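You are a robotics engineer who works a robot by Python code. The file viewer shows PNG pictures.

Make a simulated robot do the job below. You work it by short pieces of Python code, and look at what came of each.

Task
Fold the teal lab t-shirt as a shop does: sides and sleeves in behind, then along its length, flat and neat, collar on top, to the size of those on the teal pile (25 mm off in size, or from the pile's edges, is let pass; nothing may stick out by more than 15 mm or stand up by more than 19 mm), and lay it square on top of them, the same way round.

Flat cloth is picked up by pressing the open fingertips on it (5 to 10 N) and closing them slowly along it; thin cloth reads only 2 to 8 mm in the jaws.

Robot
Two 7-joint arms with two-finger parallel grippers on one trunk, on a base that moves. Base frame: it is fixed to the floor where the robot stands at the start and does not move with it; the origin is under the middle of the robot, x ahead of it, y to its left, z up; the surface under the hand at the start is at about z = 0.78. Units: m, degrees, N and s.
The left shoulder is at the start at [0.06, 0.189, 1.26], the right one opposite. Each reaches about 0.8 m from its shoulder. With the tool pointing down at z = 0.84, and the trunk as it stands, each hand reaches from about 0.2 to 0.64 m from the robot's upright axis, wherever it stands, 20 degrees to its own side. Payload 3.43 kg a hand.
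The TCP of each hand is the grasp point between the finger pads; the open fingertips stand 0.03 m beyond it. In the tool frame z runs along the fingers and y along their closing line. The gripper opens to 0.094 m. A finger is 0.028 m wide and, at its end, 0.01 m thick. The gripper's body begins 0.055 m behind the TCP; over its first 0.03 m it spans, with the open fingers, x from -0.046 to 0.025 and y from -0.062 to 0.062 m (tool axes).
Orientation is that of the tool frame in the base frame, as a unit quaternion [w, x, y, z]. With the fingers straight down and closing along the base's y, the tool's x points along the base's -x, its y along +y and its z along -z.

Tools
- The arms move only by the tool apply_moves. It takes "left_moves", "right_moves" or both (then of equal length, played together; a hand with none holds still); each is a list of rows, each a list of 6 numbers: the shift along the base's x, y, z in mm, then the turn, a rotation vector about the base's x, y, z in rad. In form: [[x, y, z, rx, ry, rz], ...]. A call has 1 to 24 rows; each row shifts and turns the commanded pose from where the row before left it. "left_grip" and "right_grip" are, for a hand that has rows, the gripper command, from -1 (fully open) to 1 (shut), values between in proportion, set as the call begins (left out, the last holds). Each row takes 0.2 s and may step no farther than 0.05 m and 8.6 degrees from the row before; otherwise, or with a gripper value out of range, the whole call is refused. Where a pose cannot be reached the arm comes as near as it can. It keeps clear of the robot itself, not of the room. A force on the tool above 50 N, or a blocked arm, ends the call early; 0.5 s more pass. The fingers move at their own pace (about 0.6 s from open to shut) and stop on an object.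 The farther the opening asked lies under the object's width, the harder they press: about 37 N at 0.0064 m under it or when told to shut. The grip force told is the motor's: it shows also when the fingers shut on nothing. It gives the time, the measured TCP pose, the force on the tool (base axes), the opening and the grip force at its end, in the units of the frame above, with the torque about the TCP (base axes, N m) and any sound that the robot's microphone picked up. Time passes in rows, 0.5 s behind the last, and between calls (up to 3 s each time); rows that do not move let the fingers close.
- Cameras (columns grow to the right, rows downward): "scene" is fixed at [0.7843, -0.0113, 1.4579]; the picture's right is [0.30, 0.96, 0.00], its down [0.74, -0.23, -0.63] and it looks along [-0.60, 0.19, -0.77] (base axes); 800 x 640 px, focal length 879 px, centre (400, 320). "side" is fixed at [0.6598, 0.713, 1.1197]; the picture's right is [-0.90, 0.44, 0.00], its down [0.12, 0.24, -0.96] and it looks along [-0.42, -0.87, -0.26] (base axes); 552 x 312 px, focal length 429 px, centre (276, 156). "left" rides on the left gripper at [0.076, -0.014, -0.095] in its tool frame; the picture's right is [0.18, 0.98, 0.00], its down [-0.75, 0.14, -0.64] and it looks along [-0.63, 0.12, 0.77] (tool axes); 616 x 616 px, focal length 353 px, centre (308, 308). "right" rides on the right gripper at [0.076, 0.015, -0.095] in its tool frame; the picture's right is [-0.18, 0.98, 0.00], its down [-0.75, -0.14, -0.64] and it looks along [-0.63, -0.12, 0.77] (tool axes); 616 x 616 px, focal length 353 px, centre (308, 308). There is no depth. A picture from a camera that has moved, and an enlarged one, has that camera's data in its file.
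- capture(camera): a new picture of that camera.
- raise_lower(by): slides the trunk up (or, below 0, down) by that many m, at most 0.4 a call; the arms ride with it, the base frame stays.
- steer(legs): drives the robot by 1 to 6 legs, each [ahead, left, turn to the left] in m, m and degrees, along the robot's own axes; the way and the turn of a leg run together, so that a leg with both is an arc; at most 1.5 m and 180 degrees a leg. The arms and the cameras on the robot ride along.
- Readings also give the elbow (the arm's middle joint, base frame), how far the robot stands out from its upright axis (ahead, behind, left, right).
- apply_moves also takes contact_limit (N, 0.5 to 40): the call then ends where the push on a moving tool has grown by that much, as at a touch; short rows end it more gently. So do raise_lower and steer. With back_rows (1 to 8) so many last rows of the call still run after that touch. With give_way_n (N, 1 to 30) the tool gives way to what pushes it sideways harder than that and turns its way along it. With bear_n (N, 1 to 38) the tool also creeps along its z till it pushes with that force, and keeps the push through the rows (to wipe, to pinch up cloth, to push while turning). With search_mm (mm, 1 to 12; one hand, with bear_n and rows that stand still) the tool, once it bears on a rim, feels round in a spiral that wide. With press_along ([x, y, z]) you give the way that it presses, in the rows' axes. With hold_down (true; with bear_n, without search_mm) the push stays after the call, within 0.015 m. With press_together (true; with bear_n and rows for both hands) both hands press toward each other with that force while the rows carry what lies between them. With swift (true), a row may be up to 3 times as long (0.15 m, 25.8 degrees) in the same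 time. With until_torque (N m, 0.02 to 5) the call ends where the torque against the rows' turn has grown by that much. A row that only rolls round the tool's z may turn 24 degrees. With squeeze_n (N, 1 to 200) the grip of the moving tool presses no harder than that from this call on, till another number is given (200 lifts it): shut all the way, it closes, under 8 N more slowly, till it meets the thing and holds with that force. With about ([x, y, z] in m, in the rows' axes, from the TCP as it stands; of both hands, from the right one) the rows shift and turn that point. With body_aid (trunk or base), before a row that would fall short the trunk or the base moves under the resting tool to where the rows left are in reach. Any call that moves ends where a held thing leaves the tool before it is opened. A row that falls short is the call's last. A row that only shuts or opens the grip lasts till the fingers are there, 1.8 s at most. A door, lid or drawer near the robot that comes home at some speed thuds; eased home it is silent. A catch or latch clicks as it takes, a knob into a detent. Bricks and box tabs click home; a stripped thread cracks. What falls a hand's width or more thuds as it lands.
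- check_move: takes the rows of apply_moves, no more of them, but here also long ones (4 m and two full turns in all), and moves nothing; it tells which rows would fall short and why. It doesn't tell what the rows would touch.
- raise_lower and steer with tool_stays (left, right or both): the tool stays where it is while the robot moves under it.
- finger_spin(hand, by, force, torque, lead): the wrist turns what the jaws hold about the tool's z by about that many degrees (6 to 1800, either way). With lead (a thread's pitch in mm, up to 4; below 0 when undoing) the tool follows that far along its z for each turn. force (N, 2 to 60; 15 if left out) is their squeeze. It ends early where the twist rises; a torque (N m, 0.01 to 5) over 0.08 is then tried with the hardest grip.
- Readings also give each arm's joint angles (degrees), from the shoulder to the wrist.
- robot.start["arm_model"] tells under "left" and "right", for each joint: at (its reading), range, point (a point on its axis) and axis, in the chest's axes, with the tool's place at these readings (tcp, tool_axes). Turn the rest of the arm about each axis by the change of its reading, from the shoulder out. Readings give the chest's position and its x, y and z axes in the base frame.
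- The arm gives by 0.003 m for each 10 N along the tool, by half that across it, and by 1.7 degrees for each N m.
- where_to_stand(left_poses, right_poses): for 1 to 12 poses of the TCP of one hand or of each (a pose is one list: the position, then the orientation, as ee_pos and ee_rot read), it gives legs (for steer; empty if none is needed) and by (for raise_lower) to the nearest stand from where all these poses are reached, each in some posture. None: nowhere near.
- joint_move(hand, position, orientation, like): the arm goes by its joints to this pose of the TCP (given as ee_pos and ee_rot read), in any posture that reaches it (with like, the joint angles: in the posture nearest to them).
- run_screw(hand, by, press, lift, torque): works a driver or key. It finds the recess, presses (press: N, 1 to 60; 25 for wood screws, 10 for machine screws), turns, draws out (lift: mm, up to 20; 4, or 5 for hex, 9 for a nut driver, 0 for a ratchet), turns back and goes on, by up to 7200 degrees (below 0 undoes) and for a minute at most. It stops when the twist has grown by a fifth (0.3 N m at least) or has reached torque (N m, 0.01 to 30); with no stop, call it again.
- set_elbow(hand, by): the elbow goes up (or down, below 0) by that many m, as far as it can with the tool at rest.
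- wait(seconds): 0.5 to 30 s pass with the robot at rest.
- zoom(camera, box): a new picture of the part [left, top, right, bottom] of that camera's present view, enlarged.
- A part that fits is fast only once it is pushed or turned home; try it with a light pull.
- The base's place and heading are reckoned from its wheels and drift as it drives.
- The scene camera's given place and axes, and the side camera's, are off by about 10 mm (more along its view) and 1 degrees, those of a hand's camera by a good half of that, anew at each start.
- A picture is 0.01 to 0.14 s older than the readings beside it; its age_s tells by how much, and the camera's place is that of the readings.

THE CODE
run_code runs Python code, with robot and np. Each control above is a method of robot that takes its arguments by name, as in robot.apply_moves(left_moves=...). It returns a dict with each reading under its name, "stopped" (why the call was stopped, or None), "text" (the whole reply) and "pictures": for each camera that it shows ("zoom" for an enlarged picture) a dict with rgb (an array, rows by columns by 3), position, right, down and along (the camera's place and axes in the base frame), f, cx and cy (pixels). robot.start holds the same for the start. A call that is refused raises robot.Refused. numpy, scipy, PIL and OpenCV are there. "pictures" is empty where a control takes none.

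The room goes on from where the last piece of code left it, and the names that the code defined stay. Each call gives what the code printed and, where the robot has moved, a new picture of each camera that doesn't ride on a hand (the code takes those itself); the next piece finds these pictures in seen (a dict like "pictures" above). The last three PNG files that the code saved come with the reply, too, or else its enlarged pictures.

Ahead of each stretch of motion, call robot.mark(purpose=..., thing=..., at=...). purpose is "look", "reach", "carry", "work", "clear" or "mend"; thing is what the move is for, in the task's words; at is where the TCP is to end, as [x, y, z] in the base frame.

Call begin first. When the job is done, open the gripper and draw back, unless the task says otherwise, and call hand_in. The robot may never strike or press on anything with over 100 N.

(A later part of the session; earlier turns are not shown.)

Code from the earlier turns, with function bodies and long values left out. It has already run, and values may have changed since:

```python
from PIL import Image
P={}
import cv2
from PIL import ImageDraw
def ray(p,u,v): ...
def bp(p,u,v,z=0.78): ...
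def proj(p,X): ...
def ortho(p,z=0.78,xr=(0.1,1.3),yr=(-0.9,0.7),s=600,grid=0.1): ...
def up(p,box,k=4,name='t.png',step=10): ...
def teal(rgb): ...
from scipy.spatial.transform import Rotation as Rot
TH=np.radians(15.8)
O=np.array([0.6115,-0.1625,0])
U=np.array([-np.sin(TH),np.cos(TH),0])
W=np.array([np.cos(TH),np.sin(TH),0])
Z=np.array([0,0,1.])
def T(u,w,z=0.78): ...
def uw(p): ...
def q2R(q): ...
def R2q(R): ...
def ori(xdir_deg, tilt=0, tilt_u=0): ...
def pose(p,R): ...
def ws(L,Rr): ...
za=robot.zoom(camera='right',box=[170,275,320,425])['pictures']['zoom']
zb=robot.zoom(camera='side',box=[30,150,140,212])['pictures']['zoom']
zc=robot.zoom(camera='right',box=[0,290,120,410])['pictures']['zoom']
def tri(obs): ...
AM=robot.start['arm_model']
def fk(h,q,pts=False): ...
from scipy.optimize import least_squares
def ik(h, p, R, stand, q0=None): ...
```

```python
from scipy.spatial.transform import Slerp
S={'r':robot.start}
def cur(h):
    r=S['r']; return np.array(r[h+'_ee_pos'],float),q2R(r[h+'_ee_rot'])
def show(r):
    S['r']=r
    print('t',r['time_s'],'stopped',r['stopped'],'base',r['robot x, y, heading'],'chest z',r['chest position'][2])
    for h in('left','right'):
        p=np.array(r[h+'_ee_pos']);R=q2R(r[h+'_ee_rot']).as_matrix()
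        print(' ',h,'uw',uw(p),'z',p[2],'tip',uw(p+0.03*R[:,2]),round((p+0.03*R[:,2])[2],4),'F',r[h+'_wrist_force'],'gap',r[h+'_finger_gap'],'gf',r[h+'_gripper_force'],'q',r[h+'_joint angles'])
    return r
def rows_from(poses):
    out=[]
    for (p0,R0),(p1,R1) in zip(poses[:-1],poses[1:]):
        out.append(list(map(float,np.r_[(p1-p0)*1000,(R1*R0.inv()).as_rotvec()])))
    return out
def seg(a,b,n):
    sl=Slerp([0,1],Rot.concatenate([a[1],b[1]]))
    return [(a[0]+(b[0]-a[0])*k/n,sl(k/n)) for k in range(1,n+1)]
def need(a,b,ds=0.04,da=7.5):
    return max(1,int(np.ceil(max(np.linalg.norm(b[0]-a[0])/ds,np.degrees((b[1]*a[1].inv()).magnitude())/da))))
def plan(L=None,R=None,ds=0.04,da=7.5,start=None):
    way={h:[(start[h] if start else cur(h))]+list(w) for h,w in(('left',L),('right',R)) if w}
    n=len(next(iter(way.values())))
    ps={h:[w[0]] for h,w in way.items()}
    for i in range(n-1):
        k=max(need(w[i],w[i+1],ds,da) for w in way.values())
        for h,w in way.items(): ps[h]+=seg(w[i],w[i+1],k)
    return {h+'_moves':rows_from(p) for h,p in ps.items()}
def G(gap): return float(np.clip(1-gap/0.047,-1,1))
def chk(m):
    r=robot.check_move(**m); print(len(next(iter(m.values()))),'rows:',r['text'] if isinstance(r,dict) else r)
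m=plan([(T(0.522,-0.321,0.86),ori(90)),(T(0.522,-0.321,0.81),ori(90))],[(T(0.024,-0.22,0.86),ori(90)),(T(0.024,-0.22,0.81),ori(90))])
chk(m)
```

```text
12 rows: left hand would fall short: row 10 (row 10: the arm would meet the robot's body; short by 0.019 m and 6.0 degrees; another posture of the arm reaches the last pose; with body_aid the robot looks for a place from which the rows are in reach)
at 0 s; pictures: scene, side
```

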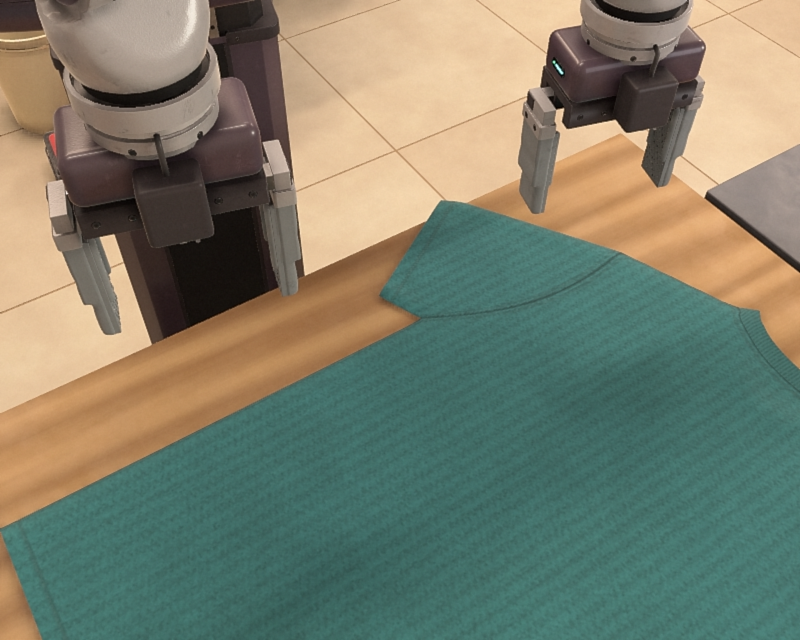

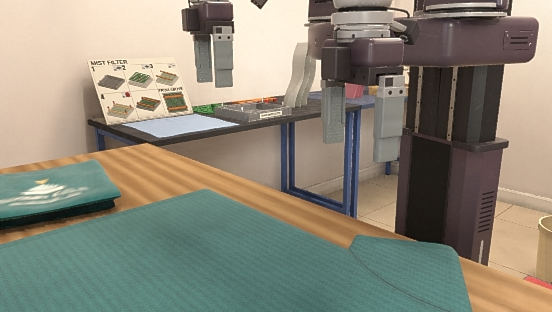

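```python
for dz in (0.05,0.08):
    m=plan([(T(0.522,-0.321,0.845-dz),ori(90)),(T(0.522,-0.321,0.805-dz),ori(90)),(T(0.522,-0.29,0.83-dz),ori(90)),(T(0.522,-0.16,0.95-dz),ori(90))],[(T(0.024,-0.22,0.845-dz),ori(90)),(T(0.024,-0.22,0.805-dz),ori(90)),(T(0.024,-0.2,0.82-dz),ori(90)),(T(0.024,-0.15,0.86-dz),ori(90))])
    chk(m)
```

```text
17 rows: every row is in reach
17 rows: every row is in reach
at 0 s; pictures: scene, side
```

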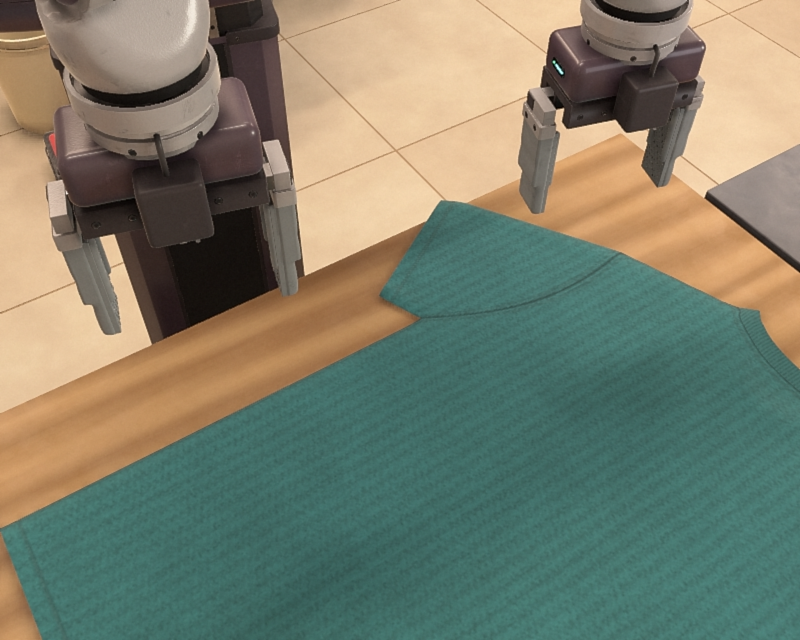

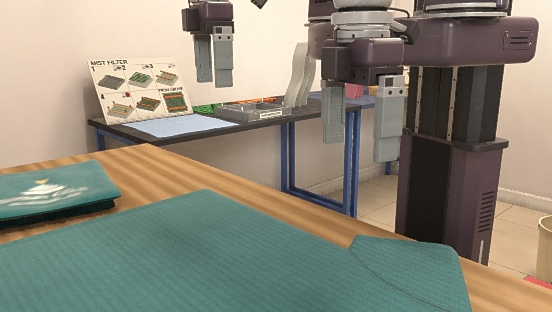

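```python
LOG=[]
def cap(*cs):
    o={}
    for c in cs: o[c]=robot.capture(camera=c)['pictures'][c]
    LOG.append((S['r'],o)); return o
def mark(pu,th,at): robot.mark(purpose=pu,thing=th,at=[float(x) for x in at])
mark('reach','teal lab t-shirt, near sleeve and hem corner',T(0.522,-0.321,0.81))
show(robot.raise_lower(by=0.06))
C1=cap('left','right','scene','side')
m=plan([(T(0.522,-0.322,0.832),ori(90))],[(T(0.024,-0.221,0.832),ori(90))])
chk(m)
show(robot.apply_moves(**m,left_grip=G(0.044),right_grip=G(0.044)))
C2=cap('left','right','scene','side')
Image.fromarray(np.hstack([C1['left']['rgb'],C1['right']['rgb']])).save('a.png')
Image.fromarray(np.hstack([C2['left']['rgb'],C2['right']['rgb']])).save('b.png')
```

```text
t 1.3 stopped None base [-0.0029, 0.0007, -0.1] chest z 1.3195
  left uw [ 0.5099 -0.1452] z 1.0722 tip [ 0.5099 -0.1453] 1.0422 F [0.0, 0.1, 0.0] gap 0.0941 gf 0.0 q [19.9, 12.0, 45.8, 107.2, -0.7, 15.4, -19.3]
  right uw [ 0.1861 -0.1534] z 1.1331 tip [ 0.1861 -0.1537] 1.1031 F [0.1, 0.1, 0.0] gap 0.0941 gf 0.0 q [-24.8, 30.0, 13.4, 104.1, 0.2, 32.9, 24.7]
10 rows: every row is in reach
t 4.5 stopped None base [-0.0029, 0.0007, -0.1] chest z 1.3188
  left uw [ 0.5216 -0.3226] z 0.8337 tip [ 0.5217 -0.3226] 0.8037 F [0.1, 0.2, 0.2] gap 0.0441 gf 0.0 q [32.4, 50.9, 79.3, 80.0, 0.1, -30.3, -106.7]
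  right uw [ 0.0236 -0.2221] z 0.8339 tip [ 0.0235 -0.222 ] 0.8039 F [0.3, 0.2, 0.2] gap 0.0437 gf 0.1 q [2.0, 69.5, 31.5, 79.6, 7.3, -0.8, 65.0]
at 5 s; pictures: scene, side, a.png, b.png
```

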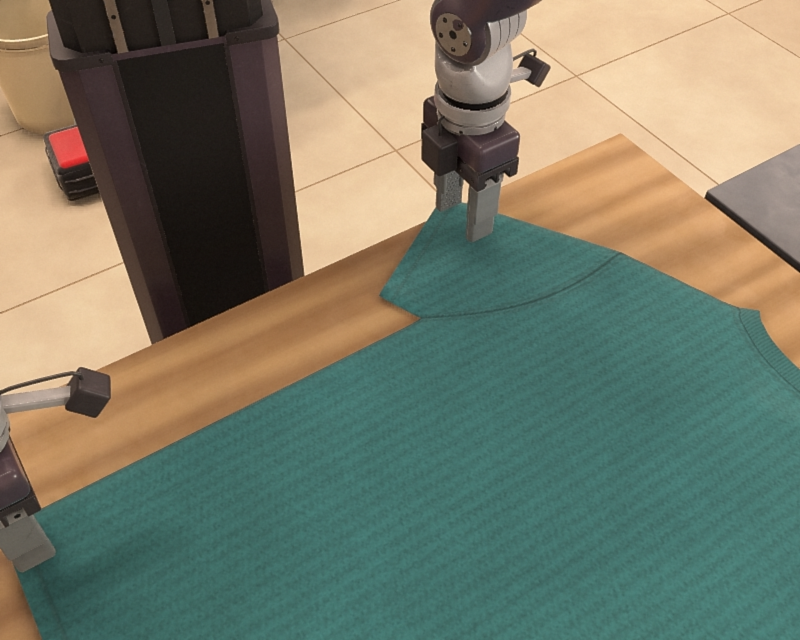

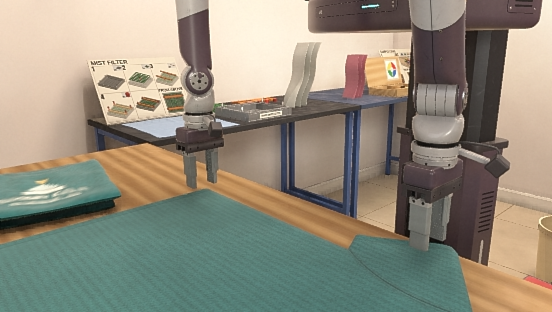

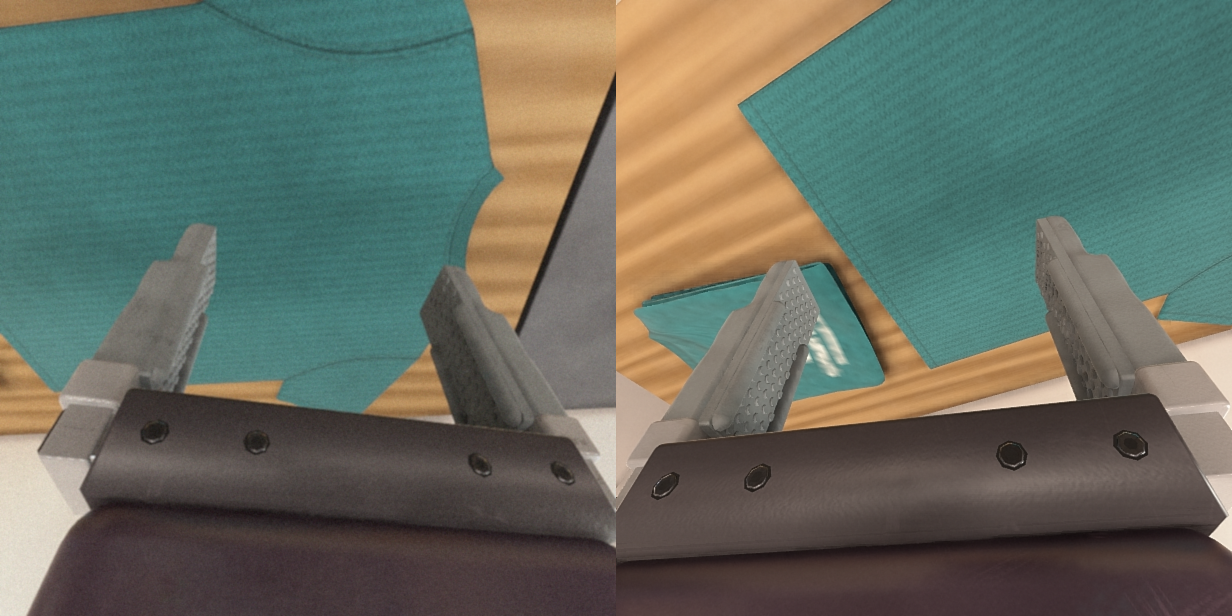

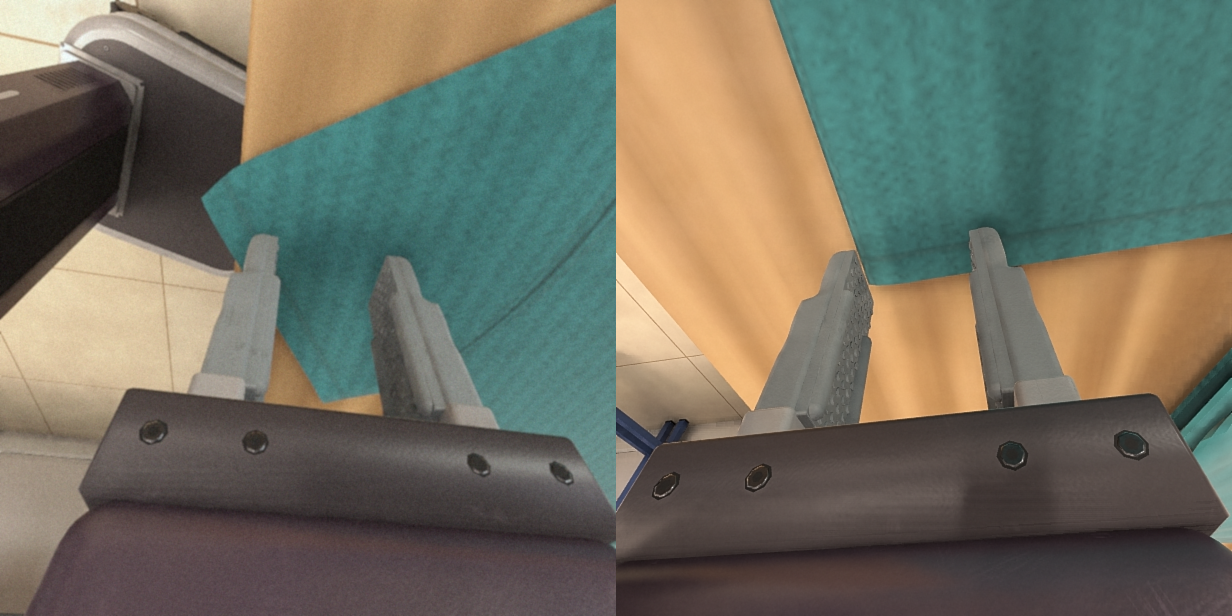

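```python
def orthoT(p,z=0.78,ur=(-0.6,0.8),wr=(-0.42,0.45),s=800,grid=0.05,marks=None):
    H=int((wr[1]-wr[0])*s);Wd=int((ur[1]-ur[0])*s)
    ws_=wr[1]-np.arange(H)/s; us=ur[1]-np.arange(Wd)/s
    X=O+us[None,:,None]*U+ws_[:,None,None]*W+z*Z
    uv,w=proj(p,X); uv[w<=0.01]=-100; uv-=0.5
    im=cv2.remap(p['rgb'],uv[...,0].astype('f4'),uv[...,1].astype('f4'),cv2.INTER_CUBIC)
    I=Image.fromarray(im); d=ImageDraw.Draw(I,'RGBA')
    if grid:
        for x in np.arange(np.ceil(wr[0]/grid-1e-6)*grid,wr[1],grid):
            d.line([(0,(wr[1]-x)*s),(Wd,(wr[1]-x)*s)],fill=(255,255,255,50)); d.text((2,(wr[1]-x)*s),f'{x:.2f}',fill=(255,255,0))
        for y in np.arange(np.ceil(ur[0]/grid-1e-6)*grid,ur[1],grid):
            d.line([((ur[1]-y)*s,0),((ur[1]-y)*s,H)],fill=(255,255,255,50)); d.text(((ur[1]-y)*s+2,2),f'{y:.2f}',fill=(255,255,0))
    for poly in marks or []:
        pts=[((ur[1]-a)*s,(wr[1]-b)*s) for a,b in poly]; d.line(pts+[pts[0]],fill=(255,0,0,255))
    return I
def tips(h,r=None):
    r=r or S['r']; p=np.array(r[h+'_ee_pos']);R=q2R(r[h+'_ee_rot']).as_matrix();g=r[h+'_finger_gap']/2
    return [[p+R@np.array([x,sg*y,0.03]) for x,y in[(-.014,g),(.014,g),(.014,g+.01),(-.014,g+.01)]] for sg in(-1,1)]
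def foot(h,r=None): return [[uw(x) for x in f] for f in tips(h,r)]
def drawtips(p,hs,r=None,k=1):
    I=Image.fromarray(p['rgb']); I=I.resize((I.width*k,I.height*k),Image.BICUBIC); d=ImageDraw.Draw(I)
    for h in hs:
        for f in tips(h,r):
            uv,_=proj(p,np.array(f)); pts=[tuple(x*k) for x in uv]; d.line(pts+[pts[0]],fill=(255,0,0))
    return I
def hs(*ims,name='a.png'):
    H=max(i.height for i in ims); I=Image.new('RGB',(sum(i.width for i in ims),H)); x=0
    for i in ims: I.paste(i,(x,0)); x+=i.width
    I.save(name); return I
hs(orthoT(C2['left'],ur=(0.42,0.62),wr=(-0.42,-0.22),s=3000,grid=0.02,marks=foot('left')),orthoT(C2['right'],ur=(-0.08,0.12),wr=(-0.32,-0.12),s=3000,grid=0.02,marks=foot('right')))
hs(drawtips(C2['left'],['left']),drawtips(C2['right'],['right']),name='b.png')
hs(drawtips(C2['scene'],['left','right']),drawtips(C2['side'],['left','right']),name='c.png')
print(tri([(P['right'],97,117),(C1['right'],121,104),(C2['right'],254,286)]))
```

```text
(array([ 0.3715, -0.2174,  0.8044]), [0.0013, 0.0014, 0.0016])
at 5 s; pictures: a.png, b.png, c.png
```

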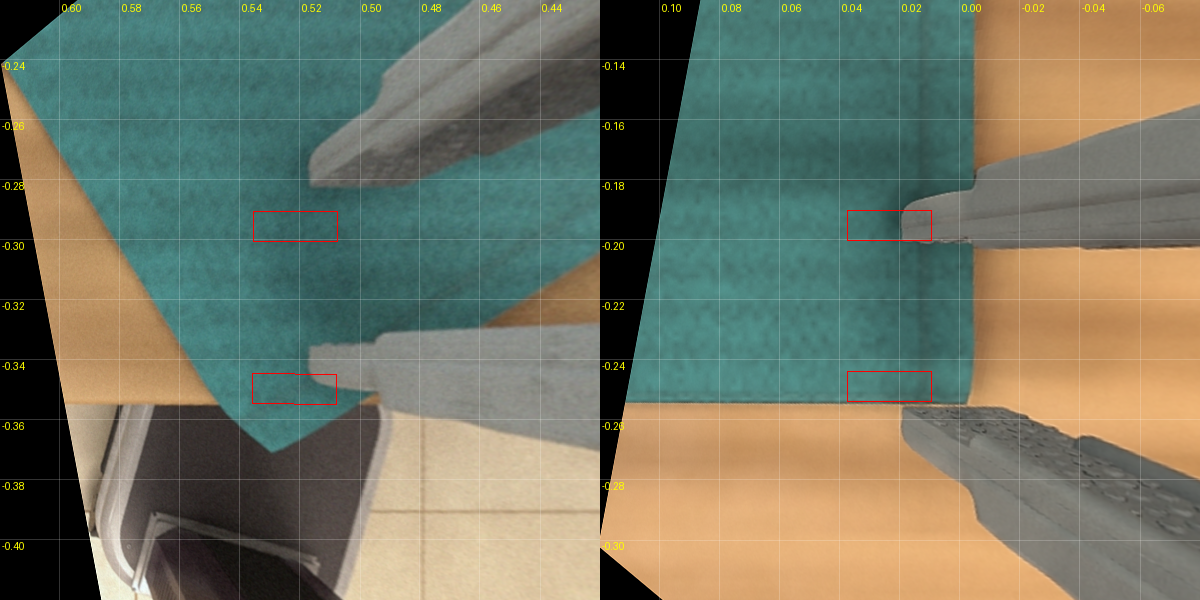

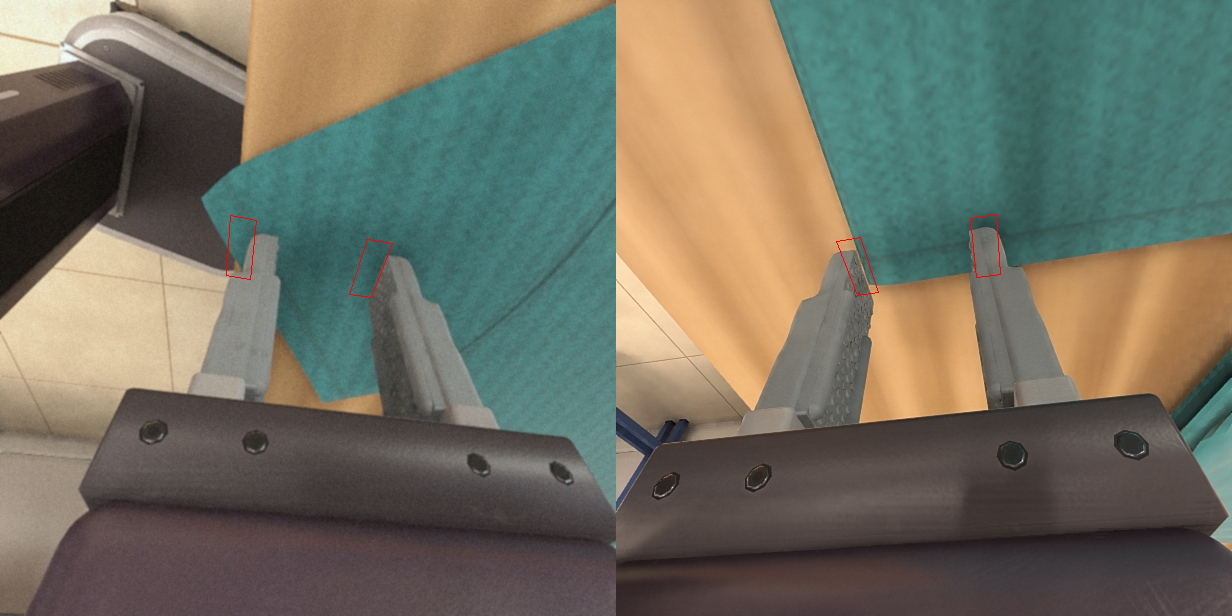

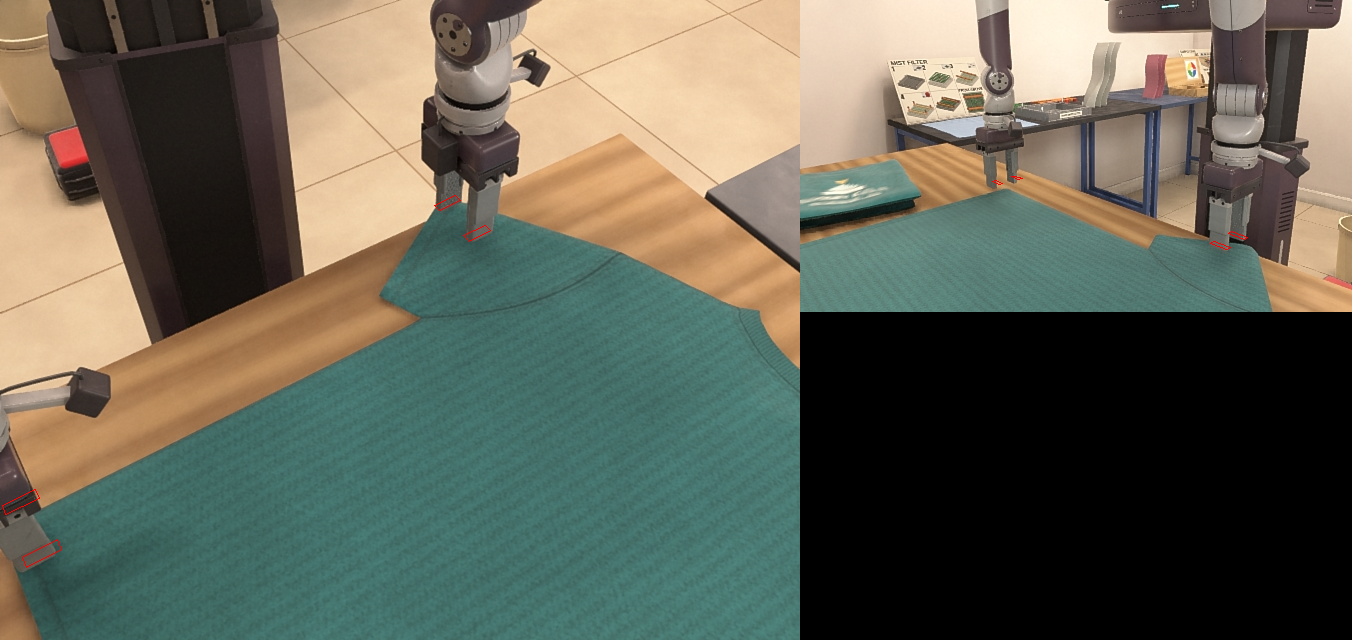

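```python
m=plan([(T(0.522,-0.324,0.815),ori(90)),(T(0.522,-0.324,0.800),ori(90))],[(T(0.024,-0.220,0.815),ori(90)),(T(0.024,-0.220,0.800),ori(90))],ds=0.005)
show(robot.apply_moves(**m,contact_limit=3))
z6=[0,0,0,0,0,0]
r=show(robot.apply_moves(left_moves=[z6]*3,right_moves=[z6]*3,bear_n=7))
print(r['text'][-600:])
C3=cap('left','right','scene','side')
hs(drawtips(C3['left'],['left']),drawtips(C3['right'],['right']),name='b.png')
```

```text
t 6.3 stopped stopped in row 7 (right hand): the force on the tool changed by as much as was asked; the commanded pose now lies on the row's line, as far along as the tool got base [-0.0029, 0.0007, -0.1] chest z 1.3186
  left uw [ 0.5218 -0.3241] z 0.8125 tip [ 0.5218 -0.3241] 0.7825 F [0.2, 0.0, 0.7] gap 0.0441 gf 0.0 q [32.7, 56.6, 78.6, 74.9, 0.1, -30.2, -107.0]
  right uw [ 0.0236 -0.2206] z 0.8121 tip [ 0.0235 -0.2206] 0.7821 F [-0.5, 0.4, 2.2] gap 0.0437 gf 0.0 q [1.9, 75.3, 28.1, 77.3, 8.6, -1.0, 63.7]
t 7.1 stopped None base [-0.0029, 0.0007, -0.1] chest z 1.3189
  left uw [ 0.5221 -0.3242] z 0.8114 tip [ 0.5221 -0.3243] 0.7814 F [-0.2, -0.9, 5.3] gap 0.0441 gf 0.1 q [32.9, 56.9, 78.4, 74.6, 0.0, -29.8, -107.1]
  right uw [ 0.0232 -0.2201] z 0.8114 tip [ 0.0231 -0.22  ] 0.7814 F [-1.2, 0.6, 6.2] gap 0.0437 gf 0.1 q [1.9, 75.7, 27.8, 77.1, 8.7, -0.8, 63.6]
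.2]
right_mean force: [-0.68, 0.57, 5.18]
right_torque: [0.04, -0.08, 0.01]
right_finger_gap: 0.0437
right_gripper_force: 0.1
right_joint angles: [1.9, 75.7, 27.8, 77.1, 8.7, -0.8, 63.6]
right_elbow: [0.3598, -0.1989, 1.2878]
left joints allow a turn about the tool's z of: [60.0, -280.0]
right joints allow a turn about the tool's z of: [260.0, -360.0]
trunk travel left (down, up): [-0.891, 0.099]
robot x, y, heading: [-0.0029, 0.0007, -0.1]
stands out: [0.45, 0.23, 0.38, 0.26]
chest position: [0.0011, 0.0005, 1.3189]
chest axes: [[1.0, 0.0, -0.0008], [0.0, 1.0, -0.0004], [0.0008, 0.0004, 1.0]]
at 7 s; pictures: scene, side, b.png
```

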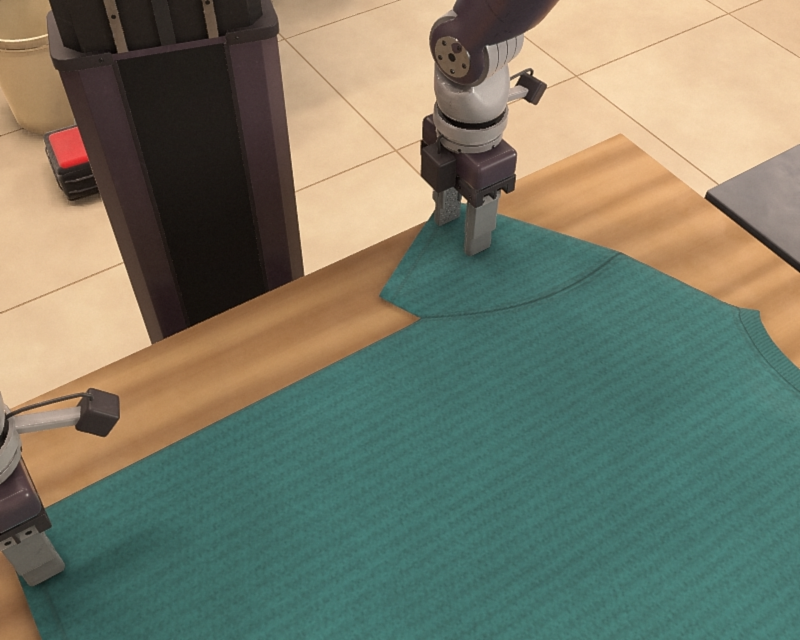

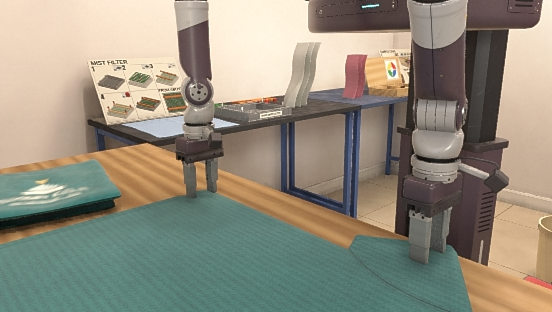

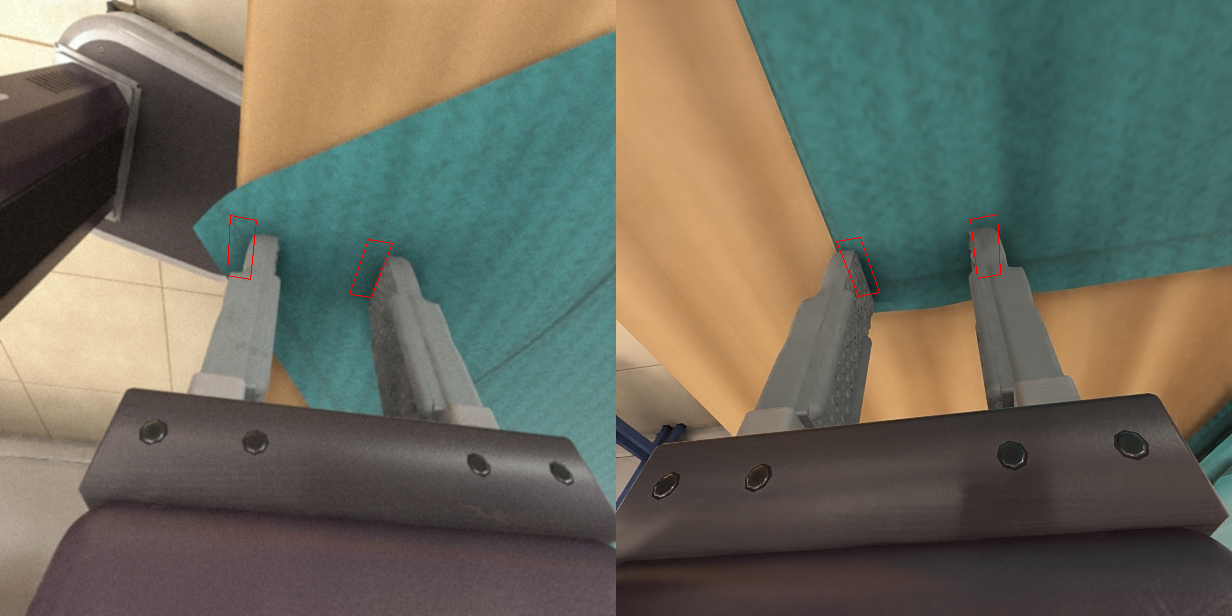

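```python
def sh(v,n=1): return [list(map(float,np.r_[np.asarray(v)*1000/n,0,0,0]))]*n
mark('reach','teal lab t-shirt, pinch near sleeve and hem corner',T(0.522,-0.304,0.811))
ims=[]
for g in (0.033,0.022):
    show(robot.apply_moves(left_moves=sh(W*0.0055),right_moves=sh(W*0.0055),left_grip=G(g),right_grip=G(g),bear_n=7))
    c=cap('left','right'); ims.append(np.hstack([c['left']['rgb'][100:450],c['right']['rgb'][100:450]]))
Image.fromarray(np.vstack(ims)).save('a.png')
```

```text
t 8.3 stopped None base [-0.0029, 0.0007, -0.1] chest z 1.319
  left uw [ 0.5216 -0.3199] z 0.8113 tip [ 0.5214 -0.3199] 0.7813 F [-1.2, -1.2, 5.8] gap 0.0318 gf 0.2 q [32.6, 56.8, 77.8, 74.5, -0.5, -28.9, -106.4]
  right uw [ 0.0235 -0.2147] z 0.8115 tip [ 0.0234 -0.2147] 0.7815 F [-1.2, -0.3, 6.5] gap 0.0336 gf 0.0 q [1.6, 77.2, 24.7, 78.1, 8.8, -0.3, 63.7]
t 9.4 stopped None base [-0.0029, 0.0007, -0.1] chest z 1.3191
  left uw [ 0.5218 -0.3148] z 0.8111 tip [ 0.5218 -0.315 ] 0.7811 F [-2.2, -0.3, 8.9] gap 0.022 gf 0.1 q [31.5, 56.7, 77.2, 74.3, -0.1, -27.9, -105.6]
  right uw [ 0.0231 -0.2096] z 0.8115 tip [ 0.0231 -0.2097] 0.7815 F [-1.0, -0.5, 5.5] gap 0.0206 gf 0.1 q [1.5, 78.5, 22.3, 78.4, 7.9, 0.9, 64.7]
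at 9 s; pictures: scene, side, a.png
```

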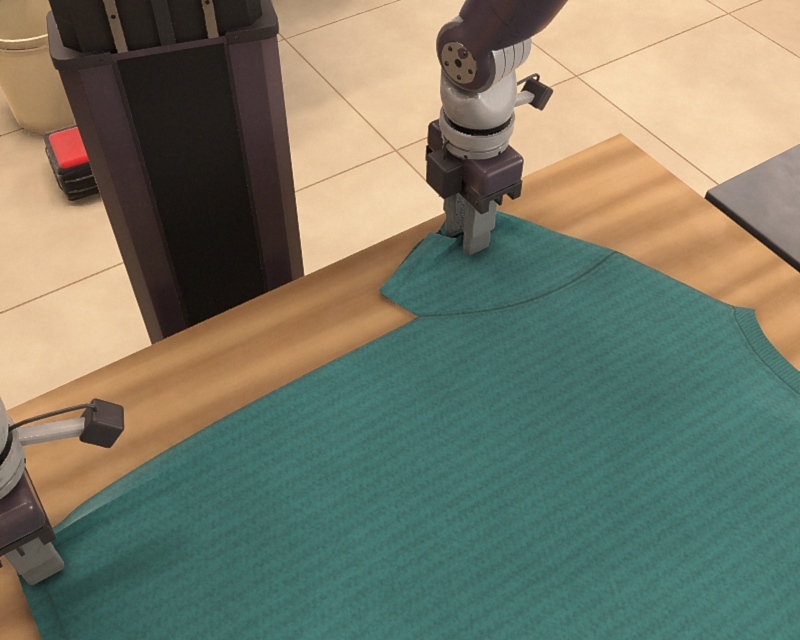

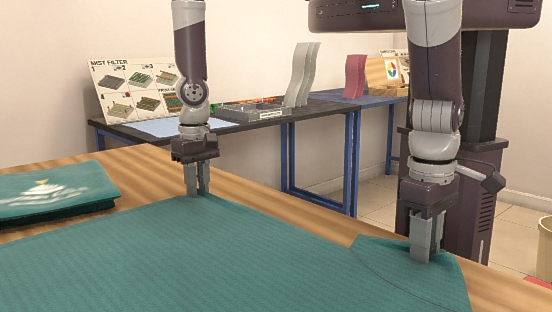

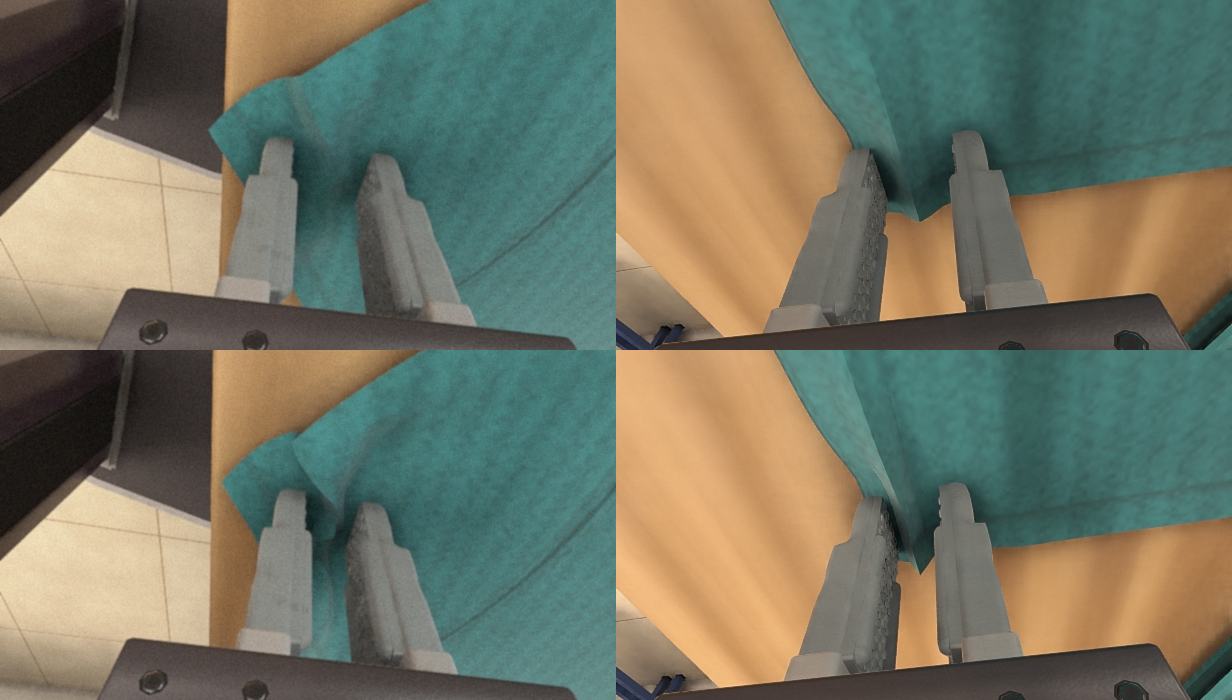

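```python
ims=[]
for g,d in ((0.012,0.005),(0.0,0.004)):
    show(robot.apply_moves(left_moves=sh(W*d)+([z6] if g==0 else []),right_moves=sh(W*d)+([z6] if g==0 else []),left_grip=G(g),right_grip=G(g),bear_n=6))
    c=cap('left','right'); ims.append(np.hstack([c['left']['rgb'][100:450],c['right']['rgb'][100:450]]))
Image.fromarray(np.vstack(ims)).save('a.png')
```

```text
t 10.2 stopped None base [-0.0029, 0.0007, -0.1] chest z 1.319
  left uw [ 0.5222 -0.3092] z 0.8112 tip [ 0.522  -0.3093] 0.7812 F [-1.4, -0.5, 5.6] gap 0.0123 gf 1.0 q [31.6, 56.5, 76.7, 74.2, -0.8, -27.3, -105.0]
  right uw [ 0.0231 -0.205 ] z 0.8116 tip [ 0.0232 -0.205 ] 0.7816 F [-1.5, -0.7, 6.0] gap 0.0112 gf 1.6 q [1.3, 79.6, 20.2, 78.8, 6.1, 1.5, 66.7]
t 11.3 stopped None base [-0.0029, 0.0007, -0.1] chest z 1.3191
  left uw [ 0.5222 -0.3048] z 0.8113 tip [ 0.5221 -0.3048] 0.7813 F [-0.7, -1.0, 5.7] gap 0.0038 gf 37.5 q [30.8, 56.4, 76.4, 74.1, -0.5, -27.0, -104.5]
  right uw [ 0.0232 -0.2006] z 0.8114 tip [ 0.0233 -0.2006] 0.7814 F [-1.9, -0.2, 8.3] gap 0.0042 gf 36.9 q [1.1, 80.5, 18.7, 78.7, 3.6, 2.2, 69.5]
at 11 s; pictures: scene, side, a.png
```

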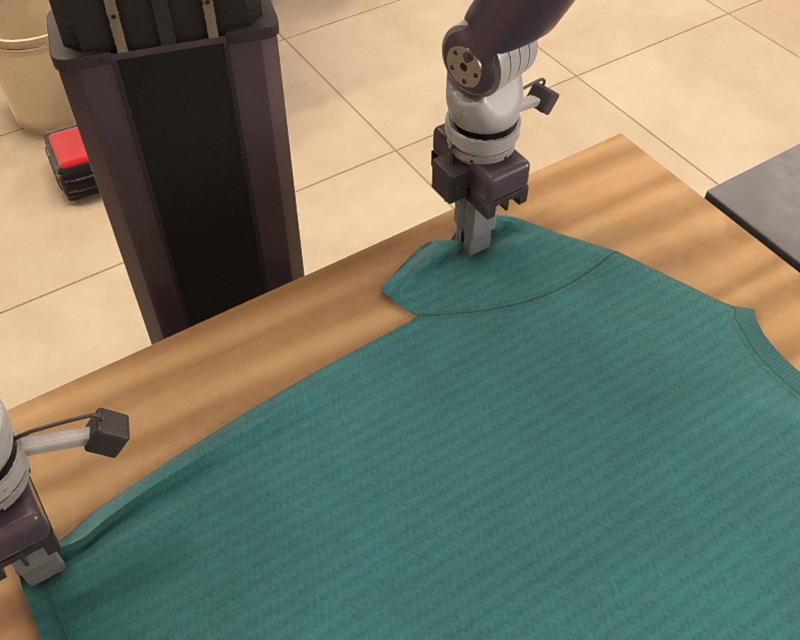

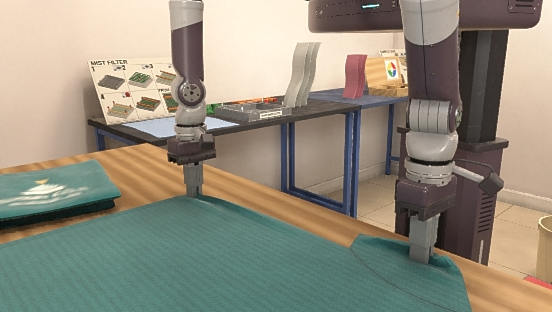

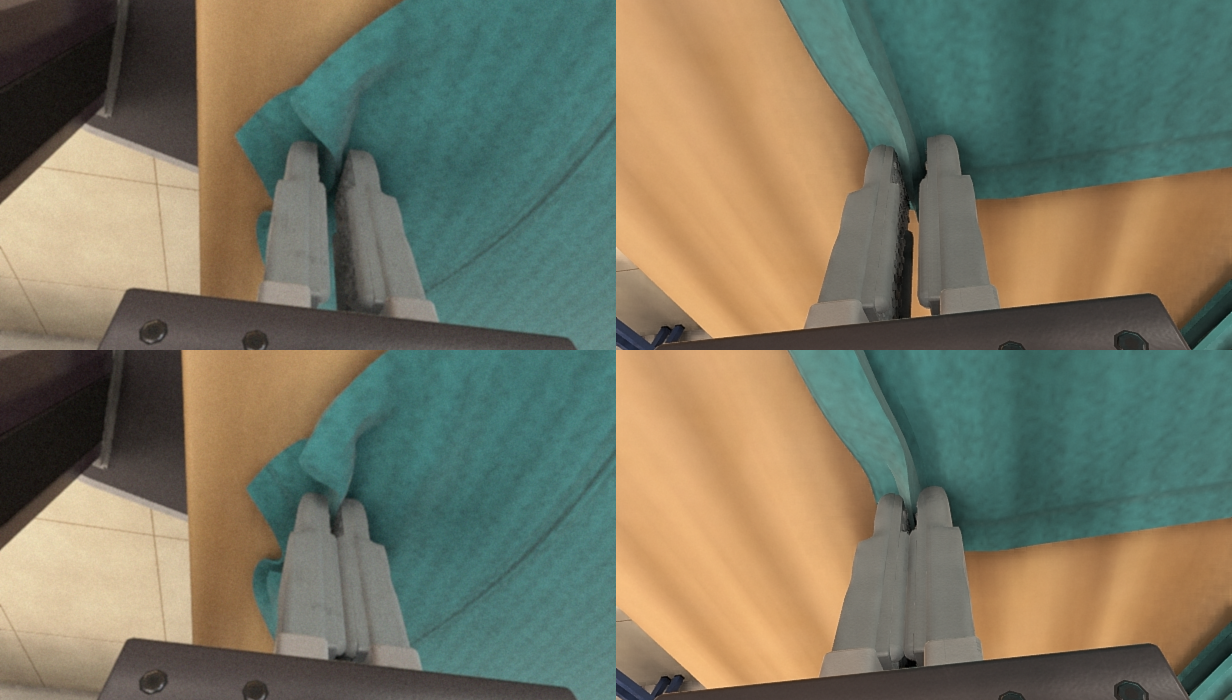

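```python
def tipT(u,w,z,R): return (T(u,w,z)-0.03*R.as_matrix()[:,2],R)
def arc(u,wf,L,th,tilt,sg=1,k=0.8,z0=0.783,xd=90):
    t=np.radians(th); return tipT(u,wf-sg*L*np.cos(t),z0+k*L*np.sin(t),ori(xd,tilt))
ths=[20,40,60,80,100,118]; tl=[0,0,0,-6,-15,-24]; tr=[0,0,0,-3,-7,-12]
Lw=[arc(0.522,-0.141,0.162,a,b) for a,b in zip(ths,tl)]
Rw=[arc(0.023,-0.144,0.056,a,b,k=0.9) for a,b in zip(ths,tr)]
m=plan(Lw,Rw,ds=0.03); chk(m)
mark('work','teal lab t-shirt, fold near side and sleeve in',Lw[-1][0])
show(robot.apply_moves(**m))
c=cap('left','right'); hs(Image.fromarray(c['left']['rgb']),Image.fromarray(c['right']['rgb']))
```

```text
13 rows: left hand would fall short: row 9, 10, 11, 12, 13 (row 9: the arm can't take that pose from this posture; short by 0.015 m and 2.0 degrees; another posture of the arm reaches the last pose; with body_aid the robot looks for a place from which the rows are in reach)
t 13.7 stopped None base [-0.0029, 0.0007, -0.1] chest z 1.3188
  left uw [ 0.5225 -0.1597] z 0.9391 tip [ 0.5225 -0.1631] 0.9093 F [0.2, -0.1, 0.1] gap 0.0035 gf 37.3 q [22.5, 61.4, 8.8, 117.6, 24.1, -1.5, -120.6]
  right uw [ 0.0235 -0.1459] z 0.8608 tip [ 0.0234 -0.1481] 0.8309 F [-0.3, 0.2, -0.2] gap 0.0042 gf 37.1 q [-1.8, 77.6, 12.3, 75.1, -3.6, 18.9, 79.5]
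at 14 s; pictures: scene, side, a.png
```

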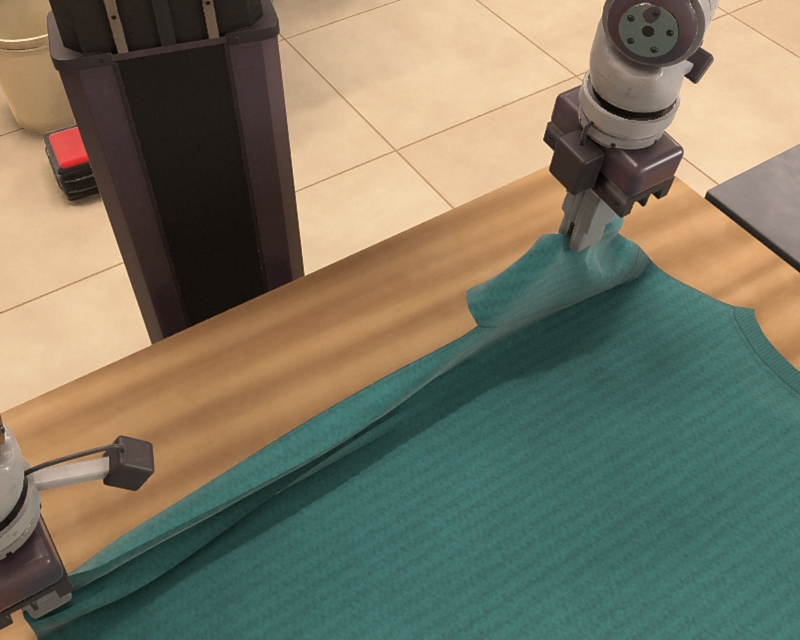

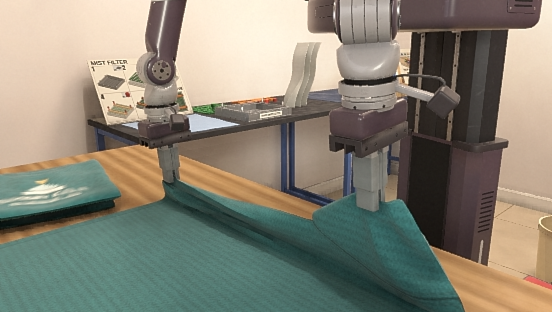

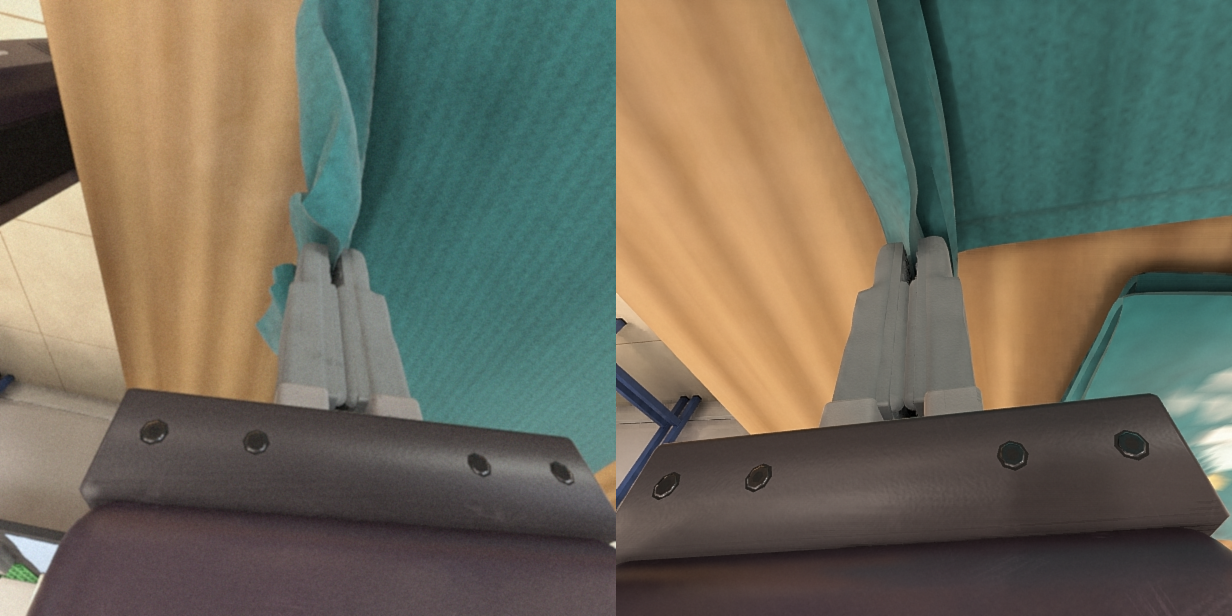

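```python
robot.zoom(camera='side',box=[140,160,330,270])
robot.zoom(camera='side',box=[290,180,480,312])
robot.zoom(camera='scene',box=[400,170,700,400])
```

```text
at 14 s; pictures: 061_zoom.png, 062_zoom.png, 063_zoom.png
```

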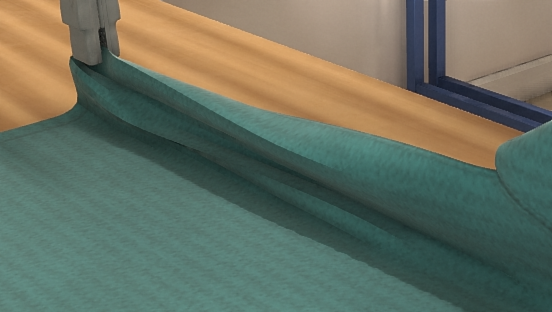

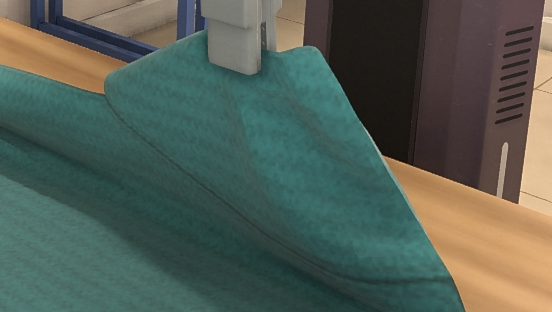

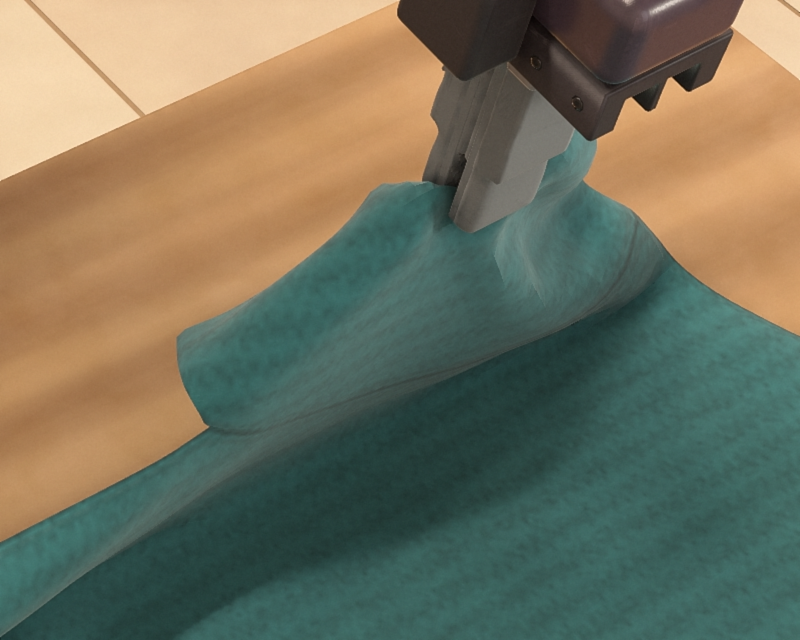

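```python
def ok(m):
    r=robot.check_move(**m); t=r['text'] if isinstance(r,dict) else r
    print(len(next(iter(m.values()))),'rows:',t); return 'every row is in reach' in t
def go(m,**k):
    assert ok(m),'not in reach'
    return show(robot.apply_moves(**m,**k))
Lw=[arc(0.522,-0.141,0.162,a,0,k=0.88) for a in (100,115,130)]
Rw=[arc(0.023,-0.144,0.056,a,0,k=1.0) for a in (100,115,130)]
m=plan(Lw,Rw,ds=0.03)
mark('work','teal lab t-shirt, fold near side and sleeve in',Lw[-1][0])
go(m)
for st in [(0.2,0.04,0,1.32),(0.2,0.04,0,1.15)]:
    print(st,ik('left',*cur('left'),st,S['r']['left_joint angles']),ik('right',*cur('right'),st,S['r']['right_joint angles']))
    print(ik('left',*tipT(0.522,0.02,0.795,ori(90,-35)),st,S['r']['left_joint angles']),ik('right',*tipT(0.023,-0.09,0.795,ori(90,-35)),st,S['r']['right_joint angles']))
```

```text
6 rows: every row is in reach
t 16.2 stopped None base [-0.0029, 0.0007, -0.1] chest z 1.3188
  left uw [ 0.5217 -0.0379] z 0.9216 tip [ 0.5217 -0.038 ] 0.8916 F [0.2, 0.1, 0.0] gap 0.0035 gf 37.0 q [20.7, 75.4, -7.9, 102.1, 0.0, 10.4, -95.0]
  right uw [ 0.0233 -0.1071] z 0.8561 tip [ 0.0234 -0.1073] 0.8261 F [-0.3, 0.0, 0.2] gap 0.0042 gf 37.0 q [-2.5, 81.5, 9.8, 68.5, -0.2, 20.3, 77.0]
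(0.2, 0.04, 0, 1.32) (array([  30.,   68.,   11.,  132.,    0.,  -30., -104.]), 0.0) (array([  5.,  66.,  32., 101.,   0., -18.,  69.]), 0.0)
(array([ 23., 101.,  -9.,  78.,  -6.,  44., -92.]), 0.0) (array([ -3.,  92.,  10.,  67., -10.,  45.,  87.]), 0.0)
(0.2, 0.04, 0, 1.15) (array([  30.,   22.,   17.,  145.,    1.,   -4., -105.]), 0.0) (array([  4.,  35.,  23., 129.,   1.,  -7.,  69.]), 0.0)
(array([ 23.,  71.,  -8., 107.,  -6.,  46., -92.]), 0.0) (array([ -3.,  60.,  13.,  95., -10.,  47.,  86.]), 0.0)
at 17 s; pictures: scene, side
```

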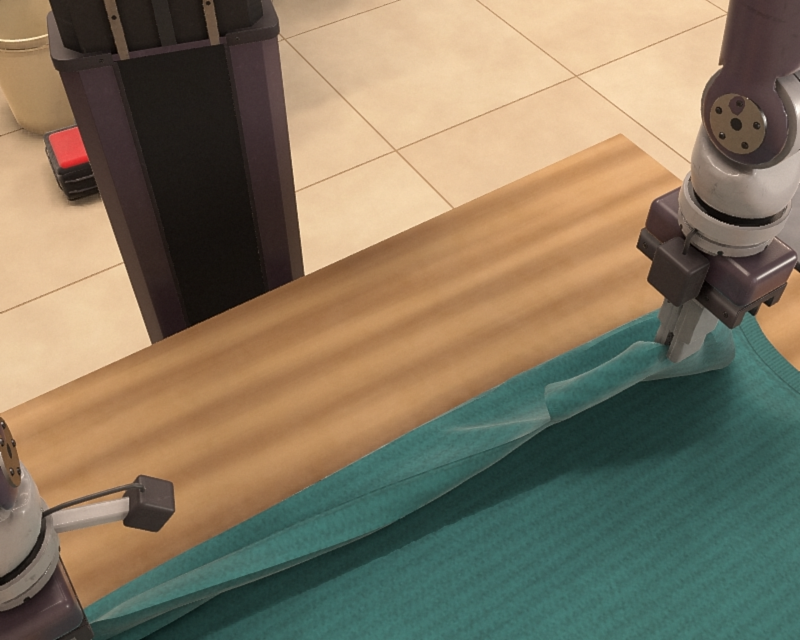

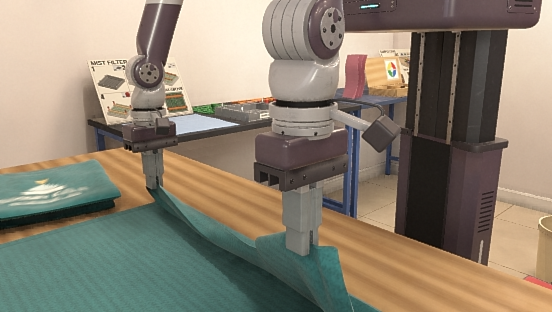

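```python
c=cap('left','right','scene','side')
orthoT(c['scene'],ur=(-0.05,0.8),wr=(-0.42,0.1),s=1300).save('a.png')
hs(Image.fromarray(c['left']['rgb']),Image.fromarray(c['right']['rgb']),name='b.png')
print(tri([(c['scene'],118,60),(c['side'],411,135)]),tri([(c['scene'],238,38),(c['side'],453,142)]))
```

```text
(array([-0.0865, -0.0613,  0.8959]), [0.0048, 0.0048]) (array([-0.0797,  0.07  ,  0.9052]), [0.002, 0.002])
at 17 s; pictures: a.png, b.png
```

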